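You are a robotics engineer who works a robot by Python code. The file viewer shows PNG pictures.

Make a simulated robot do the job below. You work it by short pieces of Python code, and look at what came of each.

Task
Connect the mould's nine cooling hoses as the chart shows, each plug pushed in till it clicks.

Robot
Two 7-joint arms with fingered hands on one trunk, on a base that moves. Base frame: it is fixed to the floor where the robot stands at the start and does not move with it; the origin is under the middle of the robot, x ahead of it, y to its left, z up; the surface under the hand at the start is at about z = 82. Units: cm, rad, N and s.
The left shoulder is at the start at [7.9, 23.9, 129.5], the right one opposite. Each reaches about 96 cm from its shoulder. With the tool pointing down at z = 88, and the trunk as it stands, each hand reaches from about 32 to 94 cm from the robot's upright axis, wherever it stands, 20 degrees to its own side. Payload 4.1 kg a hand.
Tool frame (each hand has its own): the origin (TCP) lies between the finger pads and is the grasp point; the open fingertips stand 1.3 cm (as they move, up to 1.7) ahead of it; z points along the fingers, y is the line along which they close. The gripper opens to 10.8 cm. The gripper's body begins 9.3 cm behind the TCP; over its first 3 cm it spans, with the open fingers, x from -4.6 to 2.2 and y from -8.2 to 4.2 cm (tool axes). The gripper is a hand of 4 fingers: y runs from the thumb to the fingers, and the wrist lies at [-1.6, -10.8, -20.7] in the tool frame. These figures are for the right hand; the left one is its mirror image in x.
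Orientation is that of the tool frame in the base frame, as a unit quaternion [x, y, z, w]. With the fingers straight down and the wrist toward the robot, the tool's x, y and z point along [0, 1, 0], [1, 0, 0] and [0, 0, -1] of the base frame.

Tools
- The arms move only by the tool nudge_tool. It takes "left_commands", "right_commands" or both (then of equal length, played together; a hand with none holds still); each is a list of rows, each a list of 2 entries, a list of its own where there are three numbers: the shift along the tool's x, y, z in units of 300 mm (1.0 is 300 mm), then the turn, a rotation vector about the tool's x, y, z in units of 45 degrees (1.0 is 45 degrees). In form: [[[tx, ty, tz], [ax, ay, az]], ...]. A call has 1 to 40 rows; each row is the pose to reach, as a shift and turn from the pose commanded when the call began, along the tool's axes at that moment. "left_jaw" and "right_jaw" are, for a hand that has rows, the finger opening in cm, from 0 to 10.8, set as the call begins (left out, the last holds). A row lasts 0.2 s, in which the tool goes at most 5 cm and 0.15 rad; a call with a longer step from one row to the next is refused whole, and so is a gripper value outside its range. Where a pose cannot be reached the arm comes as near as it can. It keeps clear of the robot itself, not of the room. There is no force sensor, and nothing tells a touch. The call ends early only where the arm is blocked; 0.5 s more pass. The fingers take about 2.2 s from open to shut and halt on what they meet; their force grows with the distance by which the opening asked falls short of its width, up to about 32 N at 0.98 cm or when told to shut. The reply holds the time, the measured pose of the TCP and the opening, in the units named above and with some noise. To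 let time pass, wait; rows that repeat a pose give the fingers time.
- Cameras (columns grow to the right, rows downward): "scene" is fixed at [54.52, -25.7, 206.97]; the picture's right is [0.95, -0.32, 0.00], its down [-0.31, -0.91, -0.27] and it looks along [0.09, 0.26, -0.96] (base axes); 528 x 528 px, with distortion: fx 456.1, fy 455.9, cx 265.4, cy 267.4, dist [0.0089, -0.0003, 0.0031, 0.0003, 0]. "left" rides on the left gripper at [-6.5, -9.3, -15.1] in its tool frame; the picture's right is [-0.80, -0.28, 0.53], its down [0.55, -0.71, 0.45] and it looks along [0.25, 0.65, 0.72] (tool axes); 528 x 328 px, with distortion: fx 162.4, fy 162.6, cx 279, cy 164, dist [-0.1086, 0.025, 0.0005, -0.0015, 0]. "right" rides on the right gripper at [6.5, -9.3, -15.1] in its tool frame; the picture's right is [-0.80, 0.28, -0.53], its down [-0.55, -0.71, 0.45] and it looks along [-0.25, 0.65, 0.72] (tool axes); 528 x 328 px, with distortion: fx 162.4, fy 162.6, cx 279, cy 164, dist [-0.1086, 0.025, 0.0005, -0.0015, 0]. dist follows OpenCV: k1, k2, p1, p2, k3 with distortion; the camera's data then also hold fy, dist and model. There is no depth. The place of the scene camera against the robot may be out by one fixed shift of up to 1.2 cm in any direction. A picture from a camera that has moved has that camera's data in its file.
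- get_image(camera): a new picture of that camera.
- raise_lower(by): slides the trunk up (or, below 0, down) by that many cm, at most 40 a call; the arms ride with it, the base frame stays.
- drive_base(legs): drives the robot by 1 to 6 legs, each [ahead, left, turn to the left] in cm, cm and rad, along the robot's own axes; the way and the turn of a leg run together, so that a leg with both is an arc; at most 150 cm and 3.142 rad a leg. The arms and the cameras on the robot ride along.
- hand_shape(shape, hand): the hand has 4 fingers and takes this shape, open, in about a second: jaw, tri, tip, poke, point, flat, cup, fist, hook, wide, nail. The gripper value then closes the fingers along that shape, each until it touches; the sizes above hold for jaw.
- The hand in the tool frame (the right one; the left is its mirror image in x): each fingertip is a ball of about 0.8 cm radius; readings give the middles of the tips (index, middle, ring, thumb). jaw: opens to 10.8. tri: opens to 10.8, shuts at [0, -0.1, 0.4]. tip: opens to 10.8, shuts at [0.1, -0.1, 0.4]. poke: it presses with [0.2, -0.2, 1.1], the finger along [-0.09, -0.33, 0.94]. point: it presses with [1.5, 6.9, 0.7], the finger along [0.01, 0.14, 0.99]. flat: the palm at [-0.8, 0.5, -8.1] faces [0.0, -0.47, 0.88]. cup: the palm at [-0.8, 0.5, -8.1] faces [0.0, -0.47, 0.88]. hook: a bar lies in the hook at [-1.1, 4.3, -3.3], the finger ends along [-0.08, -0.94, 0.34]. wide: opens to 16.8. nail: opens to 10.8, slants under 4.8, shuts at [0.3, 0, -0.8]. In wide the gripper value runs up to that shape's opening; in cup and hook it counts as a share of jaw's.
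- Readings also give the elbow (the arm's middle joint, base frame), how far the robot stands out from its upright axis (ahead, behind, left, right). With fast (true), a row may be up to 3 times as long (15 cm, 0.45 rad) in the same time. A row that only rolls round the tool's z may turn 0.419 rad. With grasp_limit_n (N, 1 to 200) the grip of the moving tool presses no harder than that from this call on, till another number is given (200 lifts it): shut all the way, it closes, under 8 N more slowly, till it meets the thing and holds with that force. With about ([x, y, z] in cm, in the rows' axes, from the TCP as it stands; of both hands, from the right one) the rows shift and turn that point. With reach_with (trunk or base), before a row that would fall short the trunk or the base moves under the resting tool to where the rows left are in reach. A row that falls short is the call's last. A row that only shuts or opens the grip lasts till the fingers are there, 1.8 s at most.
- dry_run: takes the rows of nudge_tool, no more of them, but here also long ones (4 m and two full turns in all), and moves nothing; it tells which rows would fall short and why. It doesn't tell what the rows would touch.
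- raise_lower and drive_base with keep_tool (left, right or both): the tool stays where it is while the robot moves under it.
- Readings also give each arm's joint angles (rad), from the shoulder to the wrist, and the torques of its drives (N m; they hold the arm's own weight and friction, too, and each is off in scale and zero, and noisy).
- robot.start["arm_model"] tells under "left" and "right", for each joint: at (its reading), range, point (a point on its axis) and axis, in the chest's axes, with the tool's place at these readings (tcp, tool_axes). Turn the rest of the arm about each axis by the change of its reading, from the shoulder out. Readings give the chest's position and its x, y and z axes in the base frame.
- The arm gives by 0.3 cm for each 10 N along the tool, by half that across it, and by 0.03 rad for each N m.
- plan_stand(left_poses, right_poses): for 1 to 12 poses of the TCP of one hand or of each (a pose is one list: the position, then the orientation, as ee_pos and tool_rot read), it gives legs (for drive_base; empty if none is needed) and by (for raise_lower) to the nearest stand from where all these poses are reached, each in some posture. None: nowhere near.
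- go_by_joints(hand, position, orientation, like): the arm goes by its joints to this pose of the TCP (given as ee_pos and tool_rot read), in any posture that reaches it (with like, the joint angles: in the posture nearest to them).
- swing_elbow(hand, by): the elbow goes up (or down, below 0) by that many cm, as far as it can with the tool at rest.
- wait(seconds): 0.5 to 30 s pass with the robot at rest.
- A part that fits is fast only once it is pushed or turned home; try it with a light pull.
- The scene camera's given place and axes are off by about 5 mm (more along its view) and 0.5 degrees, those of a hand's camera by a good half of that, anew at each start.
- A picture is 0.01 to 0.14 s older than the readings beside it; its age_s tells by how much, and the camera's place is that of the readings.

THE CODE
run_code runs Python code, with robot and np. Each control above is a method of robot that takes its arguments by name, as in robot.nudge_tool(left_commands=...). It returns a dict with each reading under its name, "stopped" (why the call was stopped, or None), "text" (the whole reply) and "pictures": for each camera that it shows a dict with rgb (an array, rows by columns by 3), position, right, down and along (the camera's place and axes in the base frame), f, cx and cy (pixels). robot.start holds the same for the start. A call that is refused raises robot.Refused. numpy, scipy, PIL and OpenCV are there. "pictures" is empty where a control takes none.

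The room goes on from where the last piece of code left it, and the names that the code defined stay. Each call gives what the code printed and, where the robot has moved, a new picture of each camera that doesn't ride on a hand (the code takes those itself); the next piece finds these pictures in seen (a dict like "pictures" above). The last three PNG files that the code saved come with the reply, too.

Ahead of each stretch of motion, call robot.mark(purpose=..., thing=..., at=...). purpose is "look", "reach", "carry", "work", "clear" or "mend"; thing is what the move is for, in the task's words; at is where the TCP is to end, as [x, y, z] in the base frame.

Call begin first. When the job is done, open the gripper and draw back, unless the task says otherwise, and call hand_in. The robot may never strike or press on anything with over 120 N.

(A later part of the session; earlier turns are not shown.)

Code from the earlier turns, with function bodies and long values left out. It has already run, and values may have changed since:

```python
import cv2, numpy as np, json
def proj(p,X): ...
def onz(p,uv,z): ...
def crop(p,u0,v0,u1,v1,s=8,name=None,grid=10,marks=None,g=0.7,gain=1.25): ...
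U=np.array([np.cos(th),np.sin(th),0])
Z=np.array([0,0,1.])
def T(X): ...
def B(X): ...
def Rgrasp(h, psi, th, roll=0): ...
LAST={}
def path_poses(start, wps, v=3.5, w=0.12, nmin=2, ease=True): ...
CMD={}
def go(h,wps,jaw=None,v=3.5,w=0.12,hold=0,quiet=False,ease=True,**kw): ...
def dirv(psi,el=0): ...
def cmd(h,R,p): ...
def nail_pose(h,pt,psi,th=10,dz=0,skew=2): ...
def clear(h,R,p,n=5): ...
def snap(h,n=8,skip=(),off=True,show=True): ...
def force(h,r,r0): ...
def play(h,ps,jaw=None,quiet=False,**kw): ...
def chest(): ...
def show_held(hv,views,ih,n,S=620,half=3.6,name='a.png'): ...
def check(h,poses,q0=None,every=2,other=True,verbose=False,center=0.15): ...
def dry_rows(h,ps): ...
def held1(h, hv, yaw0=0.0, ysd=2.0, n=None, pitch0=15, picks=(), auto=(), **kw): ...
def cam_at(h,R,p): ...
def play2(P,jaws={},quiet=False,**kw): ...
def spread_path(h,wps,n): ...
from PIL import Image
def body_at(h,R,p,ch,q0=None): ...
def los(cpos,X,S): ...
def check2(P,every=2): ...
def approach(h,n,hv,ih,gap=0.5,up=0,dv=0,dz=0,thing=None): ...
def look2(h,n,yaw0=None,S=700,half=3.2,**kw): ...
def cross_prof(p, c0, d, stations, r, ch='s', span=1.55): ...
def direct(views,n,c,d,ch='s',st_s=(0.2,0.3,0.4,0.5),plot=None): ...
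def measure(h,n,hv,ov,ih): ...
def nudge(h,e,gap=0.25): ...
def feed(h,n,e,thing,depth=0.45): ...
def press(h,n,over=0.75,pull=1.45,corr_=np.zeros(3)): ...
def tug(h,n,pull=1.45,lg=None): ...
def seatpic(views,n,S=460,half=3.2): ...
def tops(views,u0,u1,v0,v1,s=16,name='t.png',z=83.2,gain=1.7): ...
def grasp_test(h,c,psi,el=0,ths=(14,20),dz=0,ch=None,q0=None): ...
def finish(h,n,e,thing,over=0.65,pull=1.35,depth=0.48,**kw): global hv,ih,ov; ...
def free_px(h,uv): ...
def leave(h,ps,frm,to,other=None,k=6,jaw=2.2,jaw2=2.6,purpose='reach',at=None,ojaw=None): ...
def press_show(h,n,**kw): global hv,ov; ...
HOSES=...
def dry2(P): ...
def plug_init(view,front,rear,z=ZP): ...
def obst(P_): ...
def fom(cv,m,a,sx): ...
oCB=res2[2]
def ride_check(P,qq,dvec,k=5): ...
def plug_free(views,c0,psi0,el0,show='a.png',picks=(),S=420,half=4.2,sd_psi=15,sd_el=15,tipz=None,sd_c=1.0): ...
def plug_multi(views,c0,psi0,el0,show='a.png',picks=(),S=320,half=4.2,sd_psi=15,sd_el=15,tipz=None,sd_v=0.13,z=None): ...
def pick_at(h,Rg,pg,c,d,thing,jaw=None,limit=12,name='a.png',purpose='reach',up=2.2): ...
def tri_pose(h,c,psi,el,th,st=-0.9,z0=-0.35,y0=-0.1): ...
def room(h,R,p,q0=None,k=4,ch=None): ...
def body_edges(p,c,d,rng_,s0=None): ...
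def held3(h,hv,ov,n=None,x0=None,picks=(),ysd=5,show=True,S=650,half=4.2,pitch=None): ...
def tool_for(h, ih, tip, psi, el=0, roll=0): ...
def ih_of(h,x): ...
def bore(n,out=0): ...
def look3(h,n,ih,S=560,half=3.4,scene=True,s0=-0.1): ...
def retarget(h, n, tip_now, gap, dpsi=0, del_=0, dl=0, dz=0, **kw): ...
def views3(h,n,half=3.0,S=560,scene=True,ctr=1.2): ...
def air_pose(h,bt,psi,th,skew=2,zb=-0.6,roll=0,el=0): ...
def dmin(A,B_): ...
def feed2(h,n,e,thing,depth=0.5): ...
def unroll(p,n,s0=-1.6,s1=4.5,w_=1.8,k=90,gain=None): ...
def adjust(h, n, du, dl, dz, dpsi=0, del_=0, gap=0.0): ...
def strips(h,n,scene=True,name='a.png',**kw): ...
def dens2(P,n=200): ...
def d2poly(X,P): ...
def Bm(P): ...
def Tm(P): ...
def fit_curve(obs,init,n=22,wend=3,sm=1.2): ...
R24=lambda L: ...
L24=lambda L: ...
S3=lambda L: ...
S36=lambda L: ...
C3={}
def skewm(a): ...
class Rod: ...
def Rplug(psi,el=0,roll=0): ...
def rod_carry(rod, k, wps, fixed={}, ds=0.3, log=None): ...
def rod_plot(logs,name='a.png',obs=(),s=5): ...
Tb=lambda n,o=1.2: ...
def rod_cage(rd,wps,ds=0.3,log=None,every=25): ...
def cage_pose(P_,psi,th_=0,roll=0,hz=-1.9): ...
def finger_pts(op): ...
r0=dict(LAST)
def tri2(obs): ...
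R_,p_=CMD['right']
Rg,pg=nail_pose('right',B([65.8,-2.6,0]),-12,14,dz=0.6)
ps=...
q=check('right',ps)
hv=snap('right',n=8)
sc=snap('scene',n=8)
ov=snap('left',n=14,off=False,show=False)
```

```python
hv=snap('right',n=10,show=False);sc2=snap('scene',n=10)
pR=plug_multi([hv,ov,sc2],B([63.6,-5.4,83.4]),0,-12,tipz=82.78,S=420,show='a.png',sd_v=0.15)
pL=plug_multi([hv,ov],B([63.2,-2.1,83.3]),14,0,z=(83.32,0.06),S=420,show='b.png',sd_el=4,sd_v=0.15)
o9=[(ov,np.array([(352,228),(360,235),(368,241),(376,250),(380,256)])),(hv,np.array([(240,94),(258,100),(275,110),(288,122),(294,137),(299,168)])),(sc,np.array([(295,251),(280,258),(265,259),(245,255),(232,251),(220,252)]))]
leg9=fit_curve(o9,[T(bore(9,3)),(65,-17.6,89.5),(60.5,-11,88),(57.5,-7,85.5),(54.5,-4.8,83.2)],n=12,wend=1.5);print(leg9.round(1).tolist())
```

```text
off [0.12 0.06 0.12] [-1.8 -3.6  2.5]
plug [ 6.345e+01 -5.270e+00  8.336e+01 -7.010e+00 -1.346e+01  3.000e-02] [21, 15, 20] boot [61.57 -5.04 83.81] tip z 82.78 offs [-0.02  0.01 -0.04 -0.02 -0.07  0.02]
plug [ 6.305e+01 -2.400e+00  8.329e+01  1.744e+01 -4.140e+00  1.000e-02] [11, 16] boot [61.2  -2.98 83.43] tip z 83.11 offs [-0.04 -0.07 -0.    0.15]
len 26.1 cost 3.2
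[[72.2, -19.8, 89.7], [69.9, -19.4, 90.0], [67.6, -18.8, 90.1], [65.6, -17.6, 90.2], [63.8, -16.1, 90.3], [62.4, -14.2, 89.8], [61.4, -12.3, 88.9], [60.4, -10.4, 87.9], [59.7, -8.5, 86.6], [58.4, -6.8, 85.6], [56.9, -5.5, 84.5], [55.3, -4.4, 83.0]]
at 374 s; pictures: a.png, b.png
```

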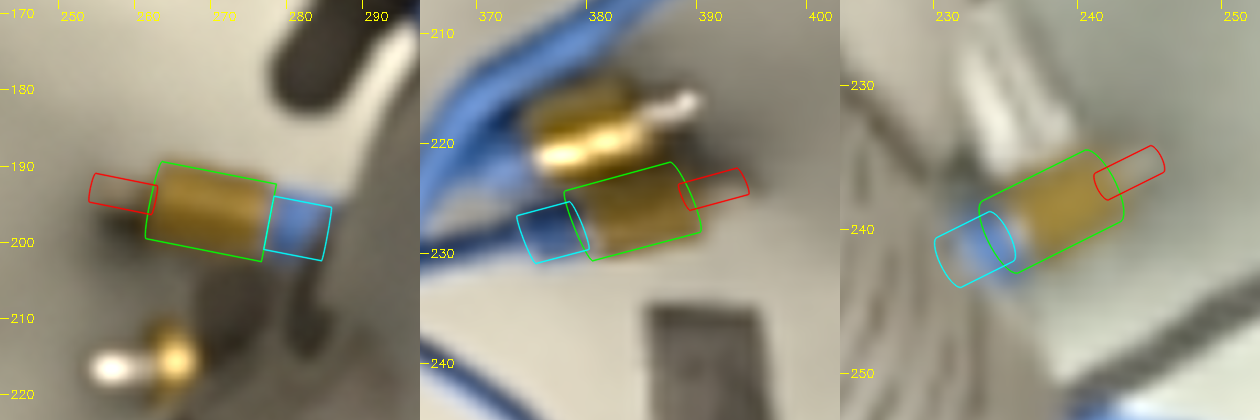

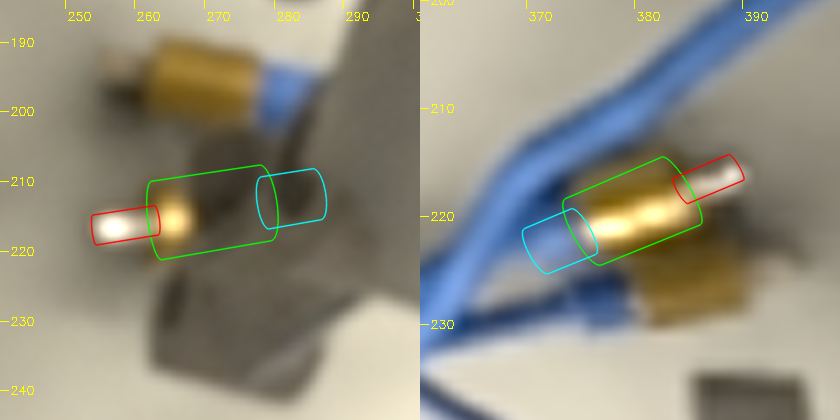

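```python
HOSES['b1']=leg9.tolist()+[(53,-4.5,83.3),(48.5,-4,85),(51,-3.5,87.5)]
c,ps_,el_=pR;bt=c-dirv(ps_,el_)*1.95
Rg,pg=air_pose('right',bt,ps_,1,roll=17,el=el_,zb=-0.6);print(T(pg),room('right',Rg,pg,k=6))
robot.mark(purpose='reach',thing='blue hose plug for B',at=pg.round(1).tolist())
r=go('right',[cmd('right',Rg,pg-Rg[:,2]*2.8)],v=1.5,w=0.1,jaw=1.8,grasp_limit_n=200)
hv2=snap('right',n=8);ov2=snap('left',n=8,off=False,show=False)
pR2=plug_multi([hv2,hv,ov2],c,ps_,el_,tipz=82.78,S=420,show='a.png',sd_v=0.12)
crop(ov2,330,200,430,290,s=8,gain=2,name='b.png');
```

```text
[61.47292509 -4.91170195 83.21815161] (0.6, [(0.2, ('mcp', 'h_b1')), (0.2, ('ring', 'h_b1')), (0.5, ('pip', 'h_b1')), (0.7, ('mid', 'h_b1')), (1.1, ('wrist', 'h_b1')), (1.7, ('dip', 'h_b1'))])
right t 375.5 T [61.24 -5.71 85.74] err [ 0.05  0.06 -0.  ] [ 0.06  0.   -0.09] [-5.  2.  4.] w 1.87 tips [0.25, 1.62, -0.82] [0.12, -1.65, -0.91] 
  q [1.58, 0.7, -1.8, 1.48, -1.49, 1.44, -0.29] tau [21.48, 6.4, 7.16, -0.93, 0.38, 0.47, -0.07] chest z 118.64
  right edges 20 9 mad 0.06 corr [-0.03  0.07 -0.07] [0.8 0.1 0. ] bias [ 0.32 -0.27]
  off [0.08 0.14 0.03] [-5.5  2.4  4.3]
plug [ 63.43  -5.36  83.29  -3.9  -11.3    0.09] [22, 21, 15] boot [61.53 -5.23 83.68] tip z 82.8 offs [ 0.02 -0.08 -0.03  0.06 -0.02 -0.02]
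at 375 s; pictures: scene, a.png, b.png
```

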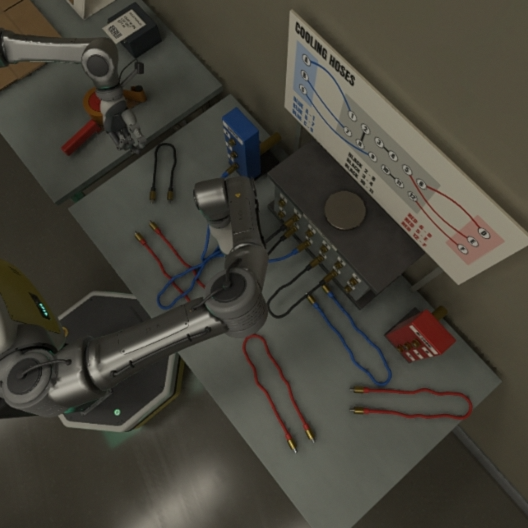

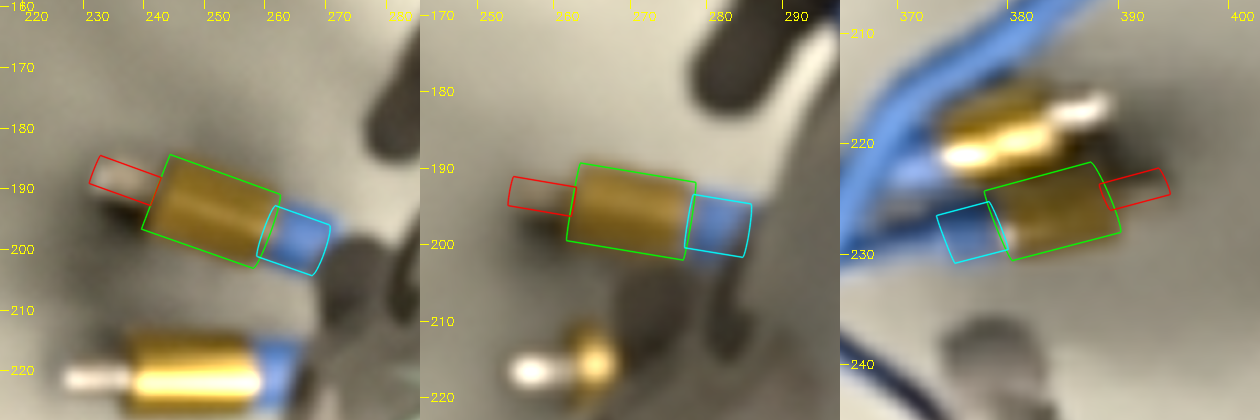

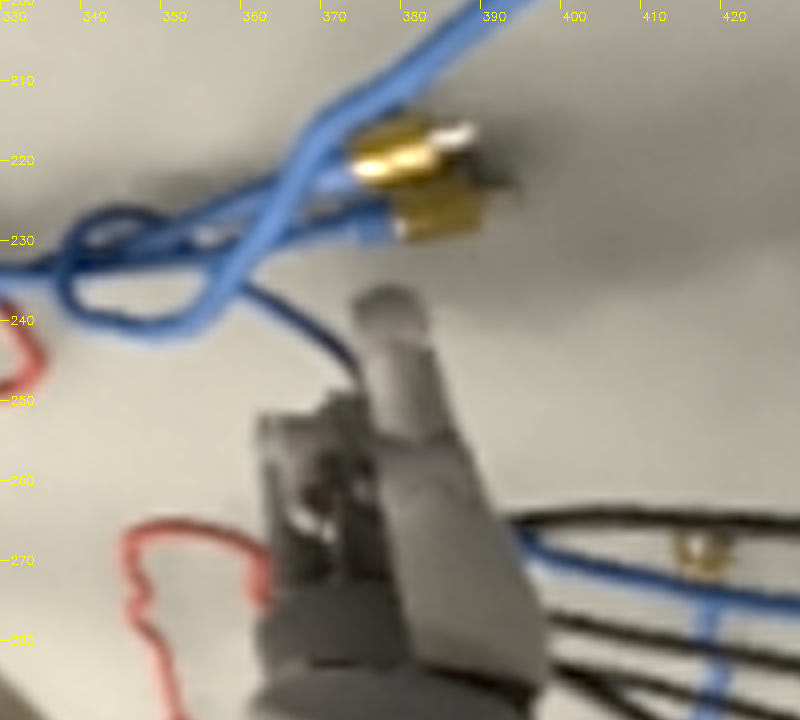

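```python
sc=snap('scene',n=14);crop(sc,145,225,245,320,s=11,gain=2.0,g=0.65,name='a.png');
```

```text
at 375 s; pictures: a.png
```

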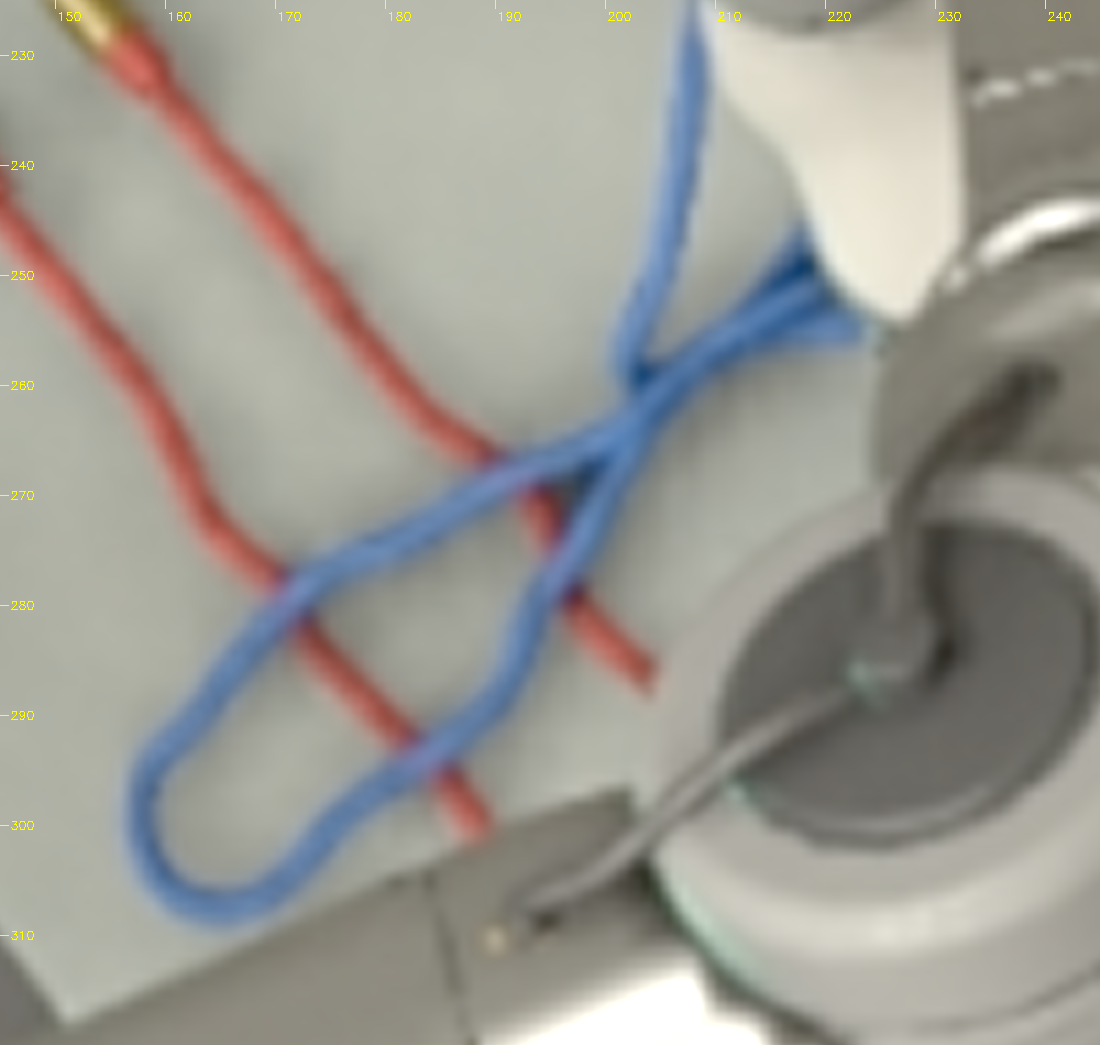

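```python
c,ps_,el_=pR2;bt=B([61.55,-5.2,83.72])
Rg,pg=air_pose('right',bt,-5,2,roll=16,el=-12,zb=-0.55);print(T(pg),clear('right',Rg,pg,4))
b,b2=pick_at('right',Rg,pg,c,dirv(ps_,el_),'blue hose plug for B',up=1.3)
```

```text
[61.45596739 -5.10005644 83.16957366] [(0.25, 'mcp', 'h_b1'), (0.39, 'ring', 'h_b1'), (0.6, 'pip', 'h_b1'), (0.79, 'dip', 'table')]
down F [ 0.2  1.1 -2.6] [0.18, 1.72, -0.72] [0.12, -1.65, -0.91]
true-aim [-0.06 -0.1   0.08]
shut w 0.2 [0.43, 1.11, -0.57] [0.26, -1.11, -0.81]
at 379 s; pictures: scene, a.png
```

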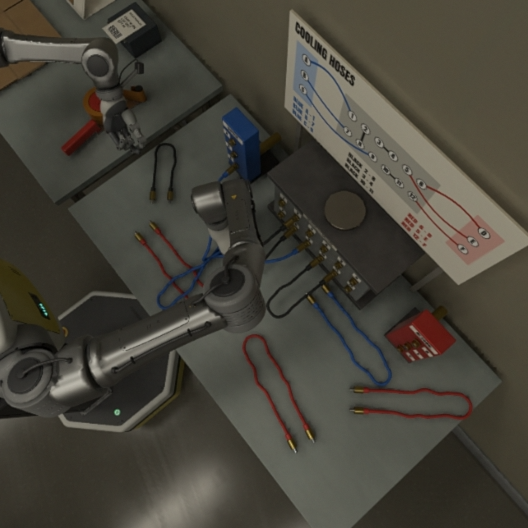

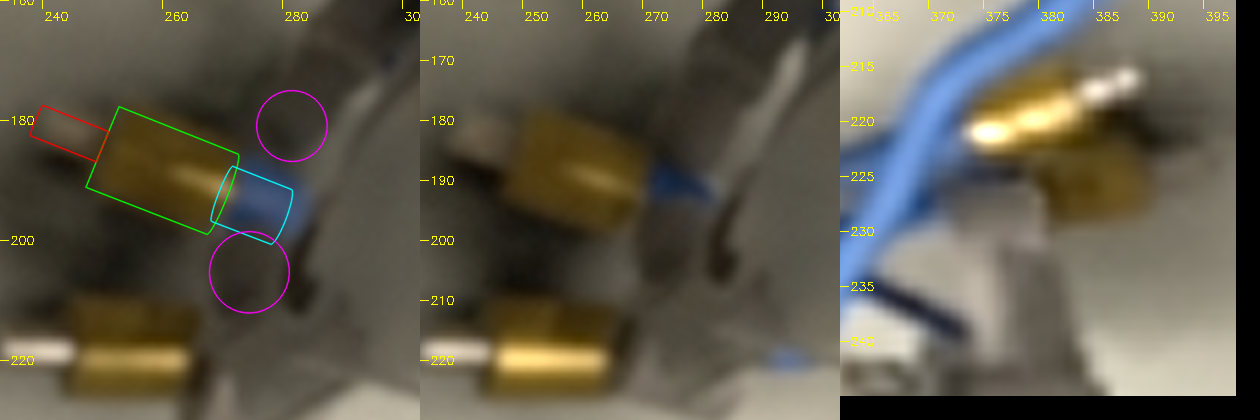

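```python
print(LAST['right_fingertips'],force('right',LAST,r0) if False else '')
R_,p_=CMD['right'];robot.mark(purpose='carry',thing='blue hose plug for B',at=(bore('B',5)).round(1).tolist())
r=play('right',[(R_,p_+Z*k) for k in (0.4,1.0,1.8)],quiet=True);print(r['right_gripper_width'],r['right_fingertips'])
hv=snap('right',n=8,show=False);ov=snap('left',n=8,off=False,show=False)
ih=held1('right',hv,yaw0=0,ysd=4,n='B');show_held(hv,[hv,ov],ih,'B',S=600)
```

```text
[[0.43, 1.11, -0.57], [-0.83, -0.42, -5.7], [-2.73, -0.76, -6.59], [0.26, -1.11, -0.81]] 
0.16 [[0.52, 0.99, -0.71], [-0.9, -0.33, -6.27], [-2.7, -0.28, -7.14], [0.26, -1.11, -0.81]]
  off [-0.03  0.11  0.08] [-2.6 -2.9 -0.9]
boot [ 0.2  -0.08 -0.32] yaw,pitch [-5.9 14.8] bias -0.04 tip [ 4.43 -0.51  0.81] sd [0.04 0.03 0.12] skew 7.1
  res [[-0.8, -0.0, 1.2, -1.5, 0.0, -0.8], (22, 0.9)]
  tip gap,left,up [  9.36 -16.51 -10.37] dir [ -1.6 -11.5]
code17:12: RuntimeWarning: invalid value encountered in cast
  cv2.polylines(im,[np.round((uv-box[:2])*s*16).astype(np.int32)],False,col,1,cv2.LINE_AA,4)
at 380 s; pictures: scene, a.png
```

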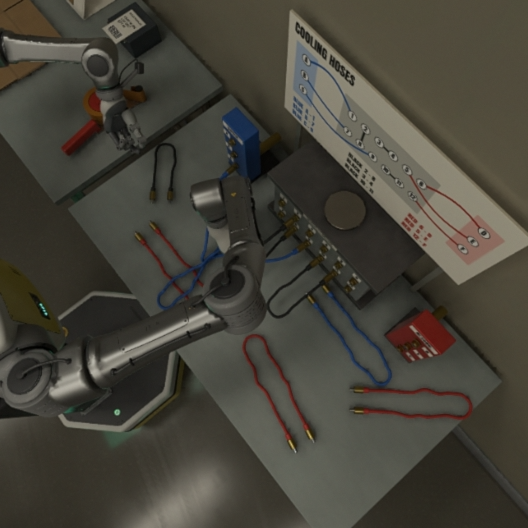

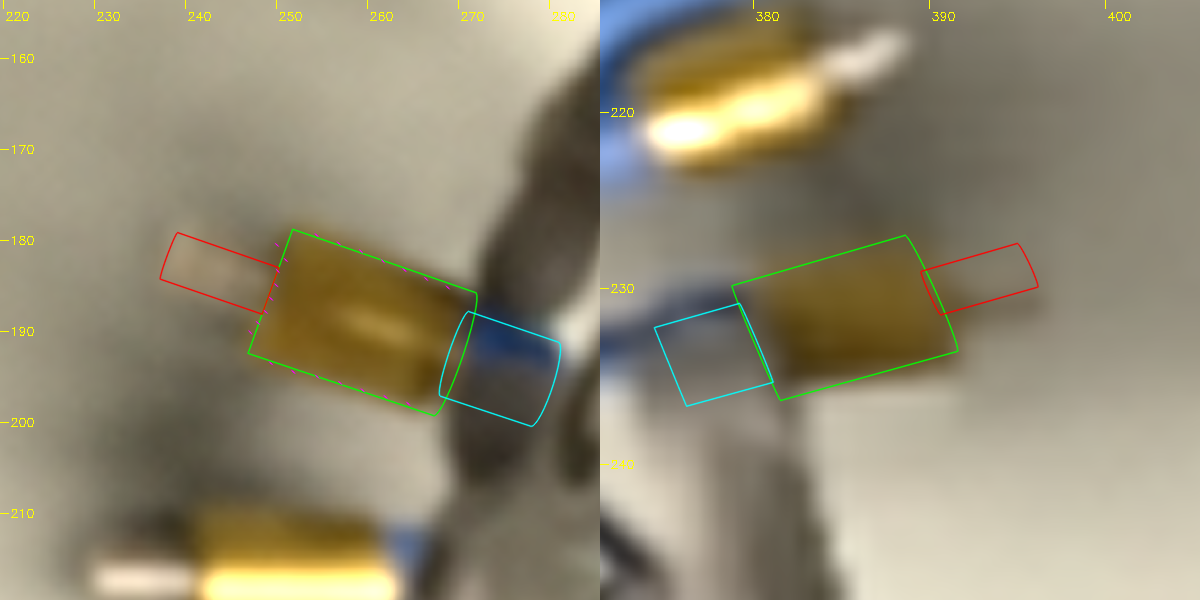

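```python
R_,p_=CMD['right']
W1=tool_for('right',ih,B([67,-4,87.5]),0,-8,16);W2=tool_for('right',ih,B([70.5,1.5,87.5]),3,-3,12)
ps=path_poses(CMD['right'],[cmd('right',*W1),cmd('right',*W2)],v=1.6,w=0.08);q=check('right',ps)
r=play('right',ps,jaw=0,grasp_limit_n=22);print(r['right_fingertips'])
hv=snap('right',n=8,show=False);ov=snap('left',n=8,off=False,show=False)
ih=held1('right',hv,yaw0=-5,ysd=4,n='B');show_held(hv,[hv,ov],ih,'B',S=600)
```

```text
rows 9 margin 0.55 ik err 0.0 q end [1.67, 0.48, -1.83, 1.31, -1.59, 1.46, -0.28]
   [(-1.1, ('mid', 'h_b1'), 0), (-0.4, ('pip', 'h_b1'), 0), (0.3, ('mcp', 'h_k2'), 0), (0.3, ('ring', 'h_b1'), 0), (0.4, ('dip', 'h_b1'), 0), (2.5, ('wrist', 'h_k2'), 0), (2.7, ('thumbIP', 'h_b1c'), 8)]
right t 382.8 T [66.04  1.28 87.04] err [ 0.    0.1  -0.24] [ 0.07  0.13 -0.26] [ 3.  1. -3.] w 0.0 tips [0.41, 1.01, -0.61] [0.09, -1.18, -0.73] 
  q [1.68, 0.49, -1.83, 1.33, -1.59, 1.45, -0.27] tau [23.66, 7.86, 7.29, -2.92, 0.24, 0.26, -0.11] chest z 118.49
[[0.41, 1.01, -0.61], [-0.9, -0.33, -6.27], [-2.7, -0.28, -7.14], [0.09, -1.18, -0.73]]
  off [ 0.16  0.01 -0.22] [ 5.7 -6.3  0.1]
boot [ 0.14 -0.13 -0.28] yaw,pitch [-2.9 15.5] bias -0.09 tip [ 4.38 -0.35  0.9 ] sd [0.1  0.14 0.44] skew 8.3
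  res [[-1.2, -0.3, 1.5, 0.5, 0.0, -1.0], (22, 0.3)]
  tip gap,left,up [ 4.53 -9.99 -7.76] dir [ 0.1 -4. ]
at 383 s; pictures: scene, a.png
```

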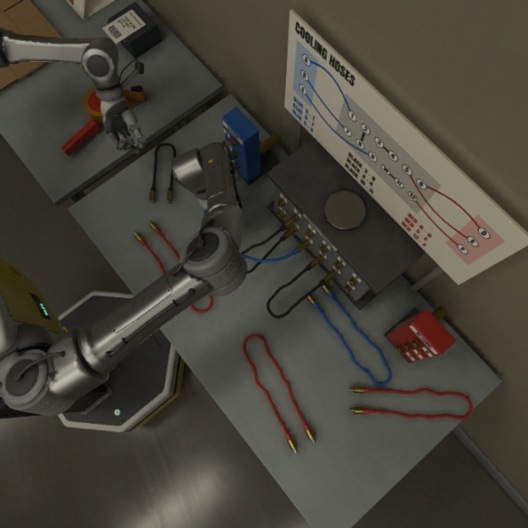

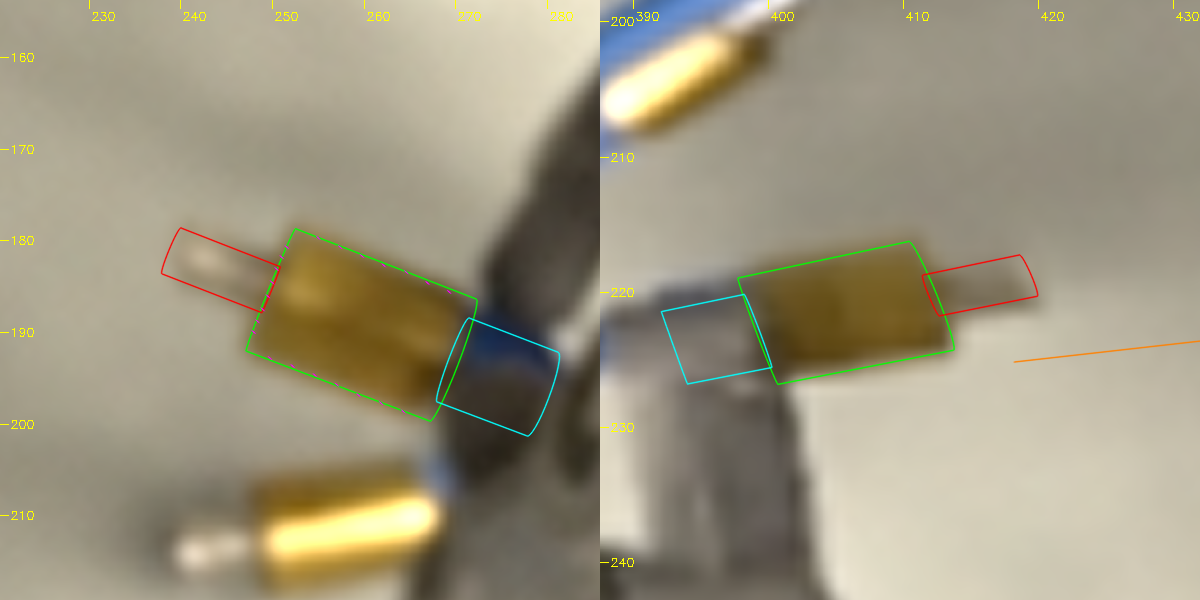

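```python
sc=snap('scene',n=8)
Image.fromarray(np.vstack([crop(ov,275,170,455,280,s=7,gain=1.9,g=0.65),crop(hv,150,130,402,290,s=5,gain=1.7)])).save('a.png')
print(tri2([(hv,(257,211)),(ov,(393,203))]))
```

```text
(array([67. ,  2.9, 83.4]), [[0.4, 0.1], [0.2, -0.1]])
at 383 s; pictures: a.png
```

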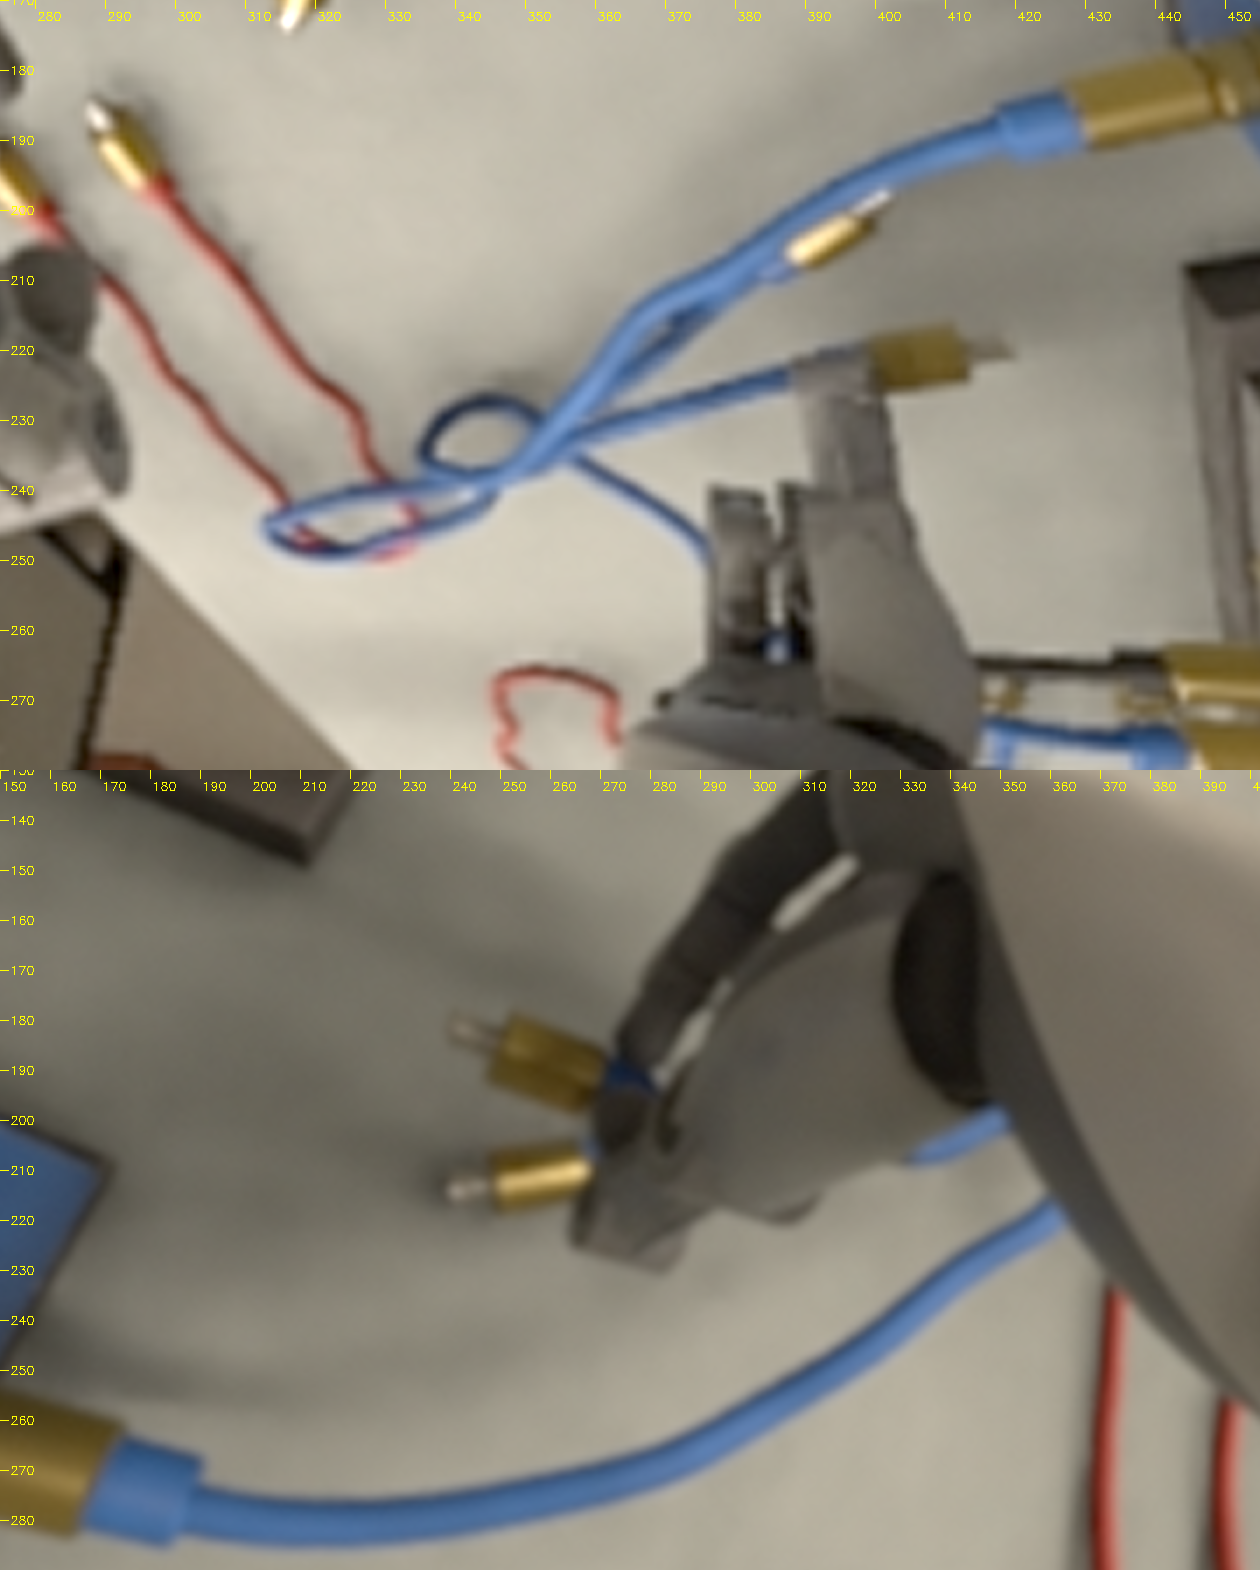

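```python
b1c3=dens2(np.array(leg9.tolist()+[(52,-3.8,82.9),(49,-3.5,83.5),(47.8,-3.3,85.5),(49.5,-3,87.3),(52.5,-2.2,87),(56.5,0.8,86),(61,5,86.8),(66.5,9.5,87.8),(72,11.2,88.3)]),45)
import copy
logs=[]
for P_,mu in ((0.06,0.5),(0.2,0.8)):
    rd=Rod(np.array([67,-6]),0,L=56,EI=10,P=P_,mu=mu)
    fx,_,_=rod_carry(rd,0,[((66,-4,88),0,0,0)]);rd.obs=[(b1c3[17:32],0.4)]
    fy,_,_=rod_carry(rd,1,[((67,2.9,83.3),28,0,0)],fixed={0:fx})
    rod_carry(rd,0,[((68,1.3,87.2),0,-4,0)],fixed={1:fy})
    for i in range(30): rd.step({0:(rd.frame(0),rd.plug(0)[0])})
    for path in ([((67,2,96),0,0,0),((68,7,97),0,0,0),(T(bore('B',4)),0,0,0),(T(bore('B',1.2)),0,0,0)],[((66,0,101),-15,0,0),((67,7,101),-20,0,0),(T(bore('B',4)),0,0,0),(T(bore('B',1.2)),0,0,0)]):
        r2=copy.deepcopy(rd);log=[r2.nodes()];o=rod_carry(r2,0,path,log=log);print(P_,o[1:],[np.round(a,0) for a in r2.plug(1)]);logs.append(log)
rod_plot(logs,obs=[C3['k2'],b1c3],s=5)
```

```text
0.06 (array([0.1, 1.6, 1.9]), array([ 0. , -1.2,  1.3])) [array([75.,  4., 83.]), np.float64(45.0), np.float64(3.0)]
0.06 (array([0.1, 2.4, 2.6]), array([ 0. , -1.2,  1.3])) [array([74.,  4., 83.]), np.float64(38.0), np.float64(3.0)]
0.2 (array([0.1, 1.3, 1.9]), array([-0. , -0.9,  1.4])) [array([67.,  4., 83.]), np.float64(87.0), np.float64(1.0)]
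0.2 (array([0.1, 2.1, 2.6]), array([-0. , -0.8,  1.3])) [array([67.,  4., 83.]), np.float64(85.0), np.float64(1.0)]
at 383 s; pictures: a.png
```

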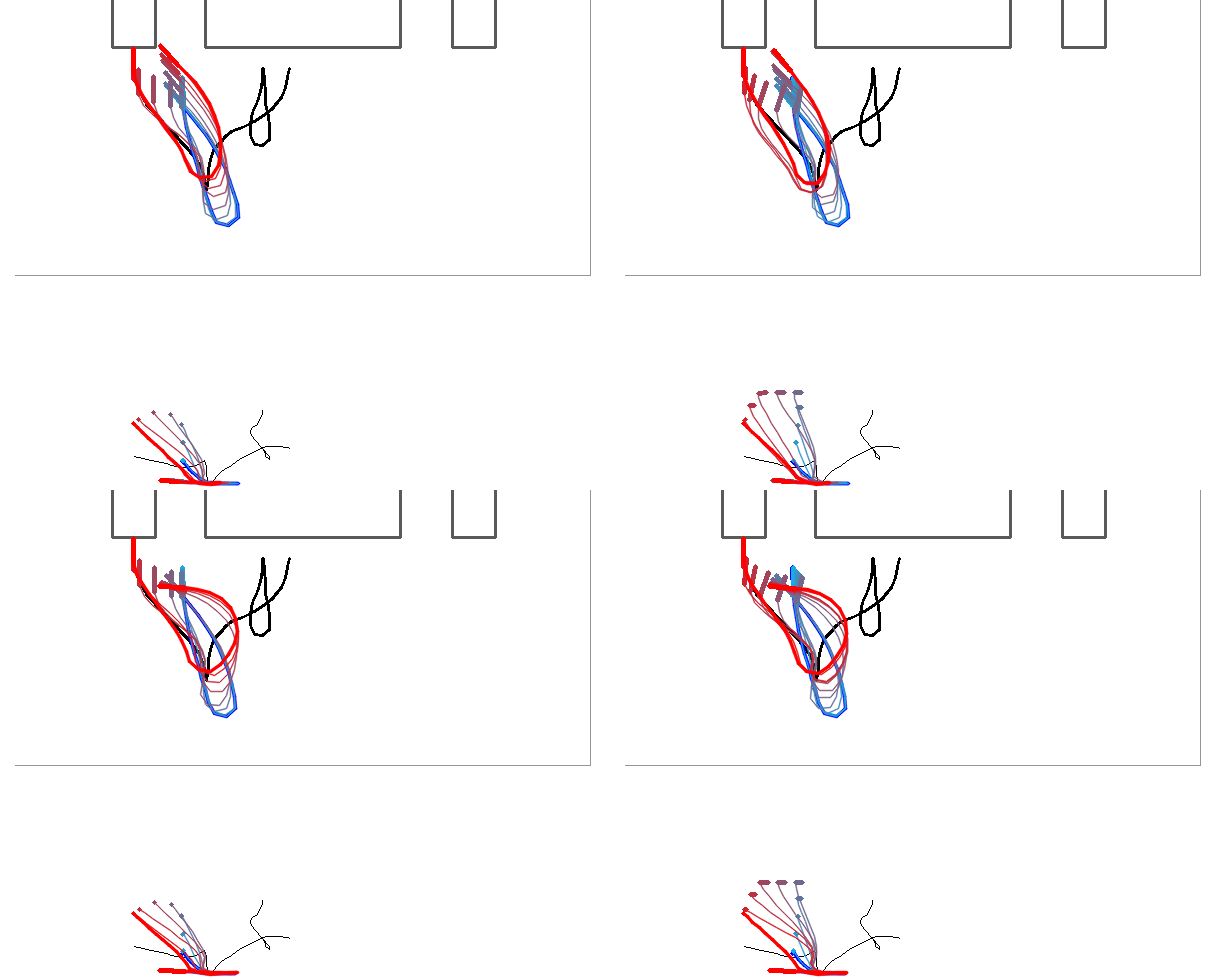

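```python
ENS=[]
for P_,mu,EI in ((0.05,0.5,10),(0.1,0.7,14),(0.2,0.6,10)):
    rd=Rod(np.array([67,-6]),0,L=56,EI=EI,P=P_,mu=mu)
    fx,_,_=rod_carry(rd,0,[((66,-4,88),0,0,0)]);rd.obs=[(b1c3[17:32],0.4)]
    fy,_,_=rod_carry(rd,1,[((67,2.9,83.3),28,0,0)],fixed={0:fx})
    rod_carry(rd,0,[((68,1.3,87.2),0,-4,0)],fixed={1:fy})
    for i in range(30): rd.step({0:(rd.frame(0),rd.plug(0)[0])})
    ENS.append(rd)
END=[(T(bore('B',4)),0,0,0),(T(bore('B',1.2)),0,0,0)]
paths={'A':[((60,1,98),0,10,0),((54,10,108),5,30,0),((62,15,104),-10,20,0)],
'B':[((57,-2,92),10,0,0),((52,9,98),10,15,0),((62,14,98),-10,10,0)],
'C':[((63,1,102),5,20,0),((60,6,114),10,45,0),((62,14,110),0,35,0),((67,12.5,100),0,10,0)],
'D':[((60,-3,90),5,0,0),((58,-8,98),0,15,0),((64,-4,108),-15,30,0),((66,8,104),-10,20,0)]}
logs=[]
for k,path in paths.items():
    for j,rd in enumerate(ENS):
        r2=copy.deepcopy(rd);log=[r2.nodes()];o=rod_carry(r2,0,path+END,log=log);print(k,j,o[1],o[2],[np.round(a,0).tolist() for a in r2.plug(1)],'apex',r2.nodes()[12].round(0))
        if j==0: logs.append(log[::2]+[log[-1]])
rod_plot(logs,obs=[C3['k2'],b1c3],s=5)
```

```text
A 0 [0.2 2.6 1.7] [ 0.  -0.7  0.7] [[75.0, 2.0, 83.0], 21.0, 3.0] apex [48. -0. 89.]
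A 1 [0.2 3.4 2. ] [ 0.  -1.1  1. ] [[67.0, 2.0, 83.0], 46.0, 1.0] apex [47.  5. 84.]
A 2 [0.3 2.3 1.7] [ 0.  -0.6  0.8] [[67.0, 3.0, 83.0], 48.0, 1.0] apex [47.  4. 84.]
B 0 [0.4 3.2 1.6] [-0.  -1.   0.6] [[68.0, -4.0, 83.0], 18.0, 3.0] apex [47.  5. 83.]
B 1 [0.6 4.3 2.3] [ 0.  -1.1  1. ] [[67.0, 2.0, 83.0], 46.0, 1.0] apex [47.  5. 84.]
B 2 [0.4 2.9 1.8] [-0.  -0.6  0.7] [[67.0, 3.0, 83.0], 48.0, 1.0] apex [47.  4. 84.]
C 0 [0.2 1.8 0.8] [-0.  -0.9 -0.3] [[73.0, 3.0, 83.0], -21.0, 3.0] apex [48. 16. 83.]
C 1 [0.3 2.5 1. ] [ 0.  -1.1 -0.6] [[71.0, 4.0, 83.0], -16.0, 2.0] apex [49. 20. 84.]
C 2 [0.1 1.6 0.8] [-0.  -0.6 -0.5] [[68.0, 3.0, 83.0], -15.0, 1.0] apex [49. 22. 83.]
D 0 [0.2 2.1 2. ] [ 0.  -1.2  1.3] [[75.0, 1.0, 83.0], 31.0, 3.0] apex [49. -1. 83.]
D 1 [0.2 2.9 2.2] [ 0.1 -0.7  1.1] [[72.0, 4.0, 83.0], 40.0, 4.0] apex [47. -0. 89.]
D 2 [0.1 1.8 2.1] [ 0.  -0.6  0.8] [[67.0, 3.0, 83.0], 48.0, 1.0] apex [47.  4. 84.]
at 383 s; pictures: a.png
```

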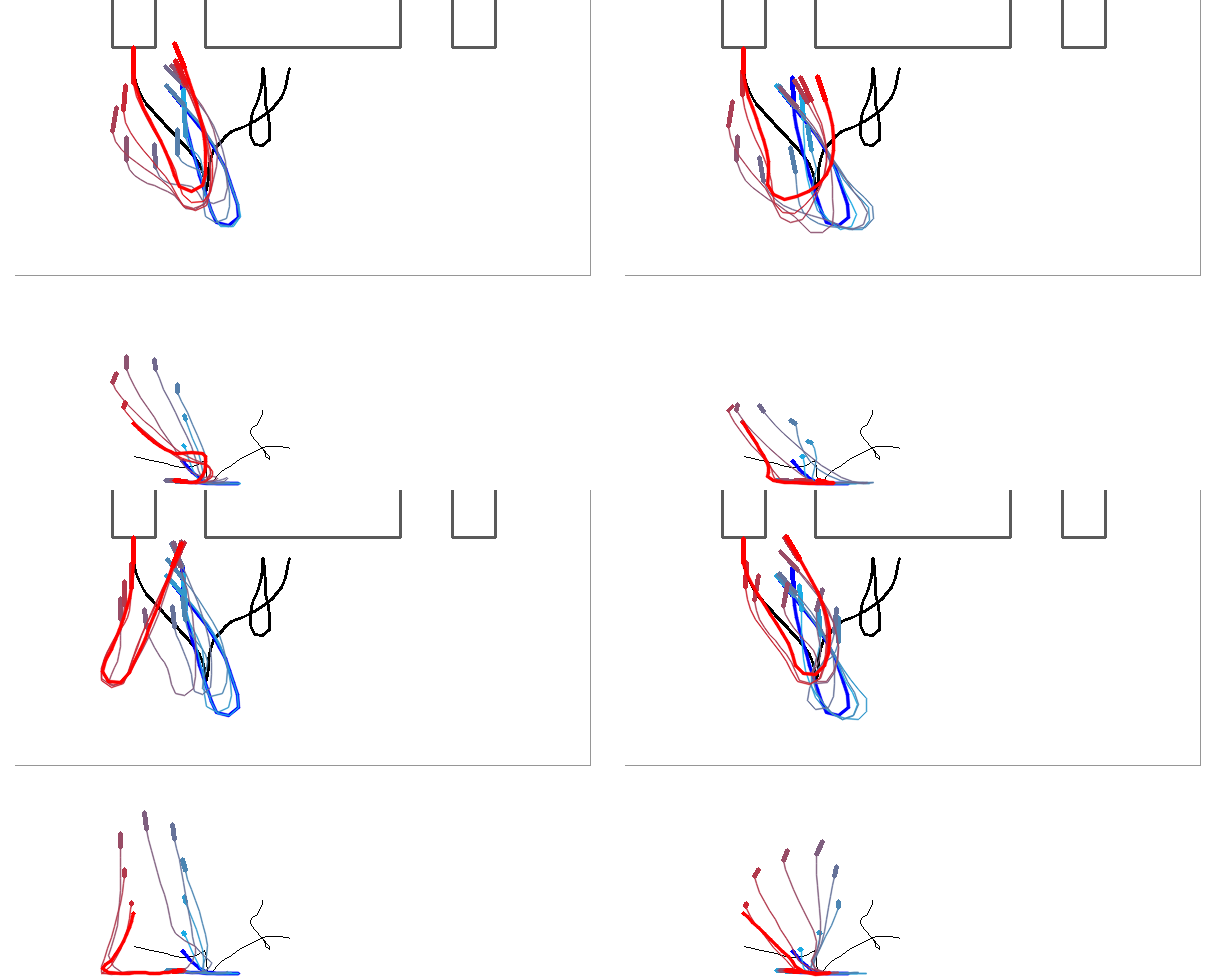

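```python
paths={'E':[((65,2,98),8,15,0),((63,7,106),10,30,0),((66,11.5,102),0,18,0)],
'F':[((64,2,99),8,15,0),((61,7,109),10,35,0),((65,11.5,103),0,20,0)],
'G':[((66,3,95),8,10,0),((66,9,100),10,15,0)]}
for k,path in paths.items():
    for j,rd in enumerate(ENS):
        r2=copy.deepcopy(rd);o=rod_carry(r2,0,path+END);print(k,j,o[1],o[2],[np.round(a,0).tolist() for a in r2.plug(1)],'apex',r2.nodes()[12].round(0))
def plug_wps(h,ih,path,rolls): return [cmd(h,*tool_for(h,ih,B(c)+dirv(a,e)*2.5,a,e,rl)) for (c,a,e,_),rl in zip(path,rolls)]
ps=path_poses(CMD['right'],plug_wps('right',ih,paths['E']+[(T(bore('B',4.3)),0,0,0)],(12,12,12,10)),v=2.2,w=0.1);q=check('right',ps);dry_rows('right',ps)
WB=body_at('right',*tool_for('right',ih,bore('B',0.5),0,0,10),chest());cv=cam_at('left',*CMD['left']);print(proj(cv,bore('B',1)),[los(cv['position'],bore('B',s_),WB) for s_ in (0,1.5,2.5)],T(cv['position']))
```

```text
E 0 [0.1 1.5 1.3] [ 0.  -1.2  1.2] [[74.0, 3.0, 83.0], 36.0, 3.0] apex [49. -1. 83.]
E 1 [0.2 2.  1.6] [ 0.1 -0.7  1.1] [[72.0, 5.0, 83.0], 41.0, 4.0] apex [47. -0. 89.]
E 2 [0.1 1.2 1.5] [ 0.  -0.6  0.8] [[68.0, 3.0, 83.0], 49.0, 1.0] apex [47.  3. 84.]
F 0 [0.2 1.7 1.6] [ 0.1 -0.9  1.4] [[74.0, 3.0, 83.0], 23.0, 4.0] apex [48. -1. 87.]
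F 1 [0.2 2.2 1.4] [ 0.1 -0.7  1.1] [[72.0, 4.0, 83.0], 41.0, 4.0] apex [47. -0. 89.]
F 2 [0.1 1.4 1.1] [-0.  -0.2  0.7] [[68.0, 3.0, 83.0], 49.0, 1.0] apex [46.  3. 89.]
G 0 [0.1 1.5 2. ] [ 0.  -1.2  1.3] [[75.0, 4.0, 83.0], 43.0, 3.0] apex [50. -2. 83.]
G 1 [0.1 2.  2.8] [ 0.  -1.5  1.8] [[73.0, 5.0, 83.0], 57.0, 2.0] apex [50. -2. 83.]
G 2 [0.1 1.1 2. ] [-0.  -0.8  1.3] [[68.0, 4.0, 83.0], 83.0, 1.0] apex [50. -2. 83.]
rows 19 margin 0.45 ik err 0.0 q end [1.83, 0.25, -1.83, 1.03, -1.47, 1.56, -0.34]
   [(3.0, ('thumbIP', 'h_b1c'), 0), (5.2, ('thenar', 'h_b1c'), 0), (5.5, ('cam', 'supply'), 0), (5.6, ('ring', 'h_b1c'), 0), (5.8, ('dip', 'table'), 0), (5.8, ('mid', 'table'), 0), (6.0, ('dip', 'sB'), 18)]
  dry: every row is in reach
[468.0008951  218.83792928] [2.8725933451228864, 1.6550032158721533, 0.8289939757293514] [ 66.72879656  35.73736242 110.7083211 ]
at 383 s; pictures: scene
```

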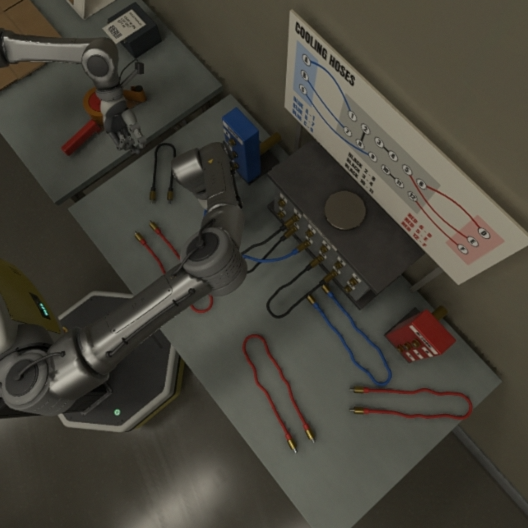

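```python
P={'right':ps,'left':spread_path('left',[oCB[:2]],len(ps))};check2(P)
r=play2(P)
hv=snap('right',n=8);ov=snap('left',n=8,off=False);sc=snap('scene',n=8)
ih=held1('right',hv,yaw0=-4,ysd=4,n='B');show_held(hv,[hv,ov,sc],ih,'B',S=520)
crop(ov,260,120,528,328,s=4,gain=1.7,name='b.png');
```

```text
rows 19 margins {'right': np.float64(0.45), 'left': np.float64(0.59)} ik 0.0 {'right': [1.8, 0.3, -1.8, 1.0, -1.5, 1.6, -0.3], 'left': [1.1, 1.2, -1.3, 1.4, -1.0, 1.4, -1.1]}
  arms (13.1, (16, 'thumbIP', 'thumbIP')) [(3.0, ('r', 'thumbIP', 'h_b1c'), 0), (4.0, ('l', 'mcp', 'tape'), 8), (5.2, ('r', 'thenar', 'h_b1c'), 0), (5.5, ('r', 'cam', 'supply'), 0), (5.6, ('r', 'ring', 'h_b1c'), 0), (5.8, ('r', 'dip', 'table'), 0)]
right t 387.9 T [68.72 11.29 94.61] err [ 0.03  0.1  -0.08] [ 0.03  0.14 -0.17] [-0.  3.  4.] w 0.0 tips [0.41, 1.01, -0.61] [0.09, -1.18, -0.73] 
  q [1.78, 0.27, -1.72, 1.06, -1.57, 1.62, -0.32] tau [22.41, 8.75, 6.9, -3.73, 0.04, 0.21, -0.06] chest z 118.51
left t 387.9 T [60.52 29.36 92.88] err [ 0.16  0.09 -0.15] [ 0.17  0.1  -0.11] [-5.  1.  6.] w 2.61 tips [-0.2, 2.04, -0.72] [0.03, -2.15, -0.85] 
  q [1.06, 1.14, -1.2, 1.39, -1.05, 1.43, -1.05] tau [20.84, 12.97, 9.13, 0.68, 1.47, 0.04, 0.12] chest z 118.51
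  right edges 20 13 mad 0.11 corr [-0.07 -0.09  0.03] [-3.9 -0.7  4.6] bias [ 0.43 -0.74]
  off [ 0.13  0.11 -0.12] [ 3.2  1.6 -0.3]
  left edges 6 1 mad 0.09 corr [ 0.    0.07 -0.01] [-0.9  0.5  0.1] bias [0.26 0.2 ]
boot [ 0.06 -0.1  -0.35] yaw,pitch [-3.8 14.2] bias -0.12 tip [ 4.32 -0.39  0.73] sd [0.06 0.11 0.36] skew 8.3
  res [[-0.8, -0.7, 0.9, 0.0, -0.0, -1.1], (22, 1.0)]
  tip gap,left,up [1.93 0.11 0.21] dir [0.4 1. ]
at 388 s; pictures: scene, a.png, b.png
```

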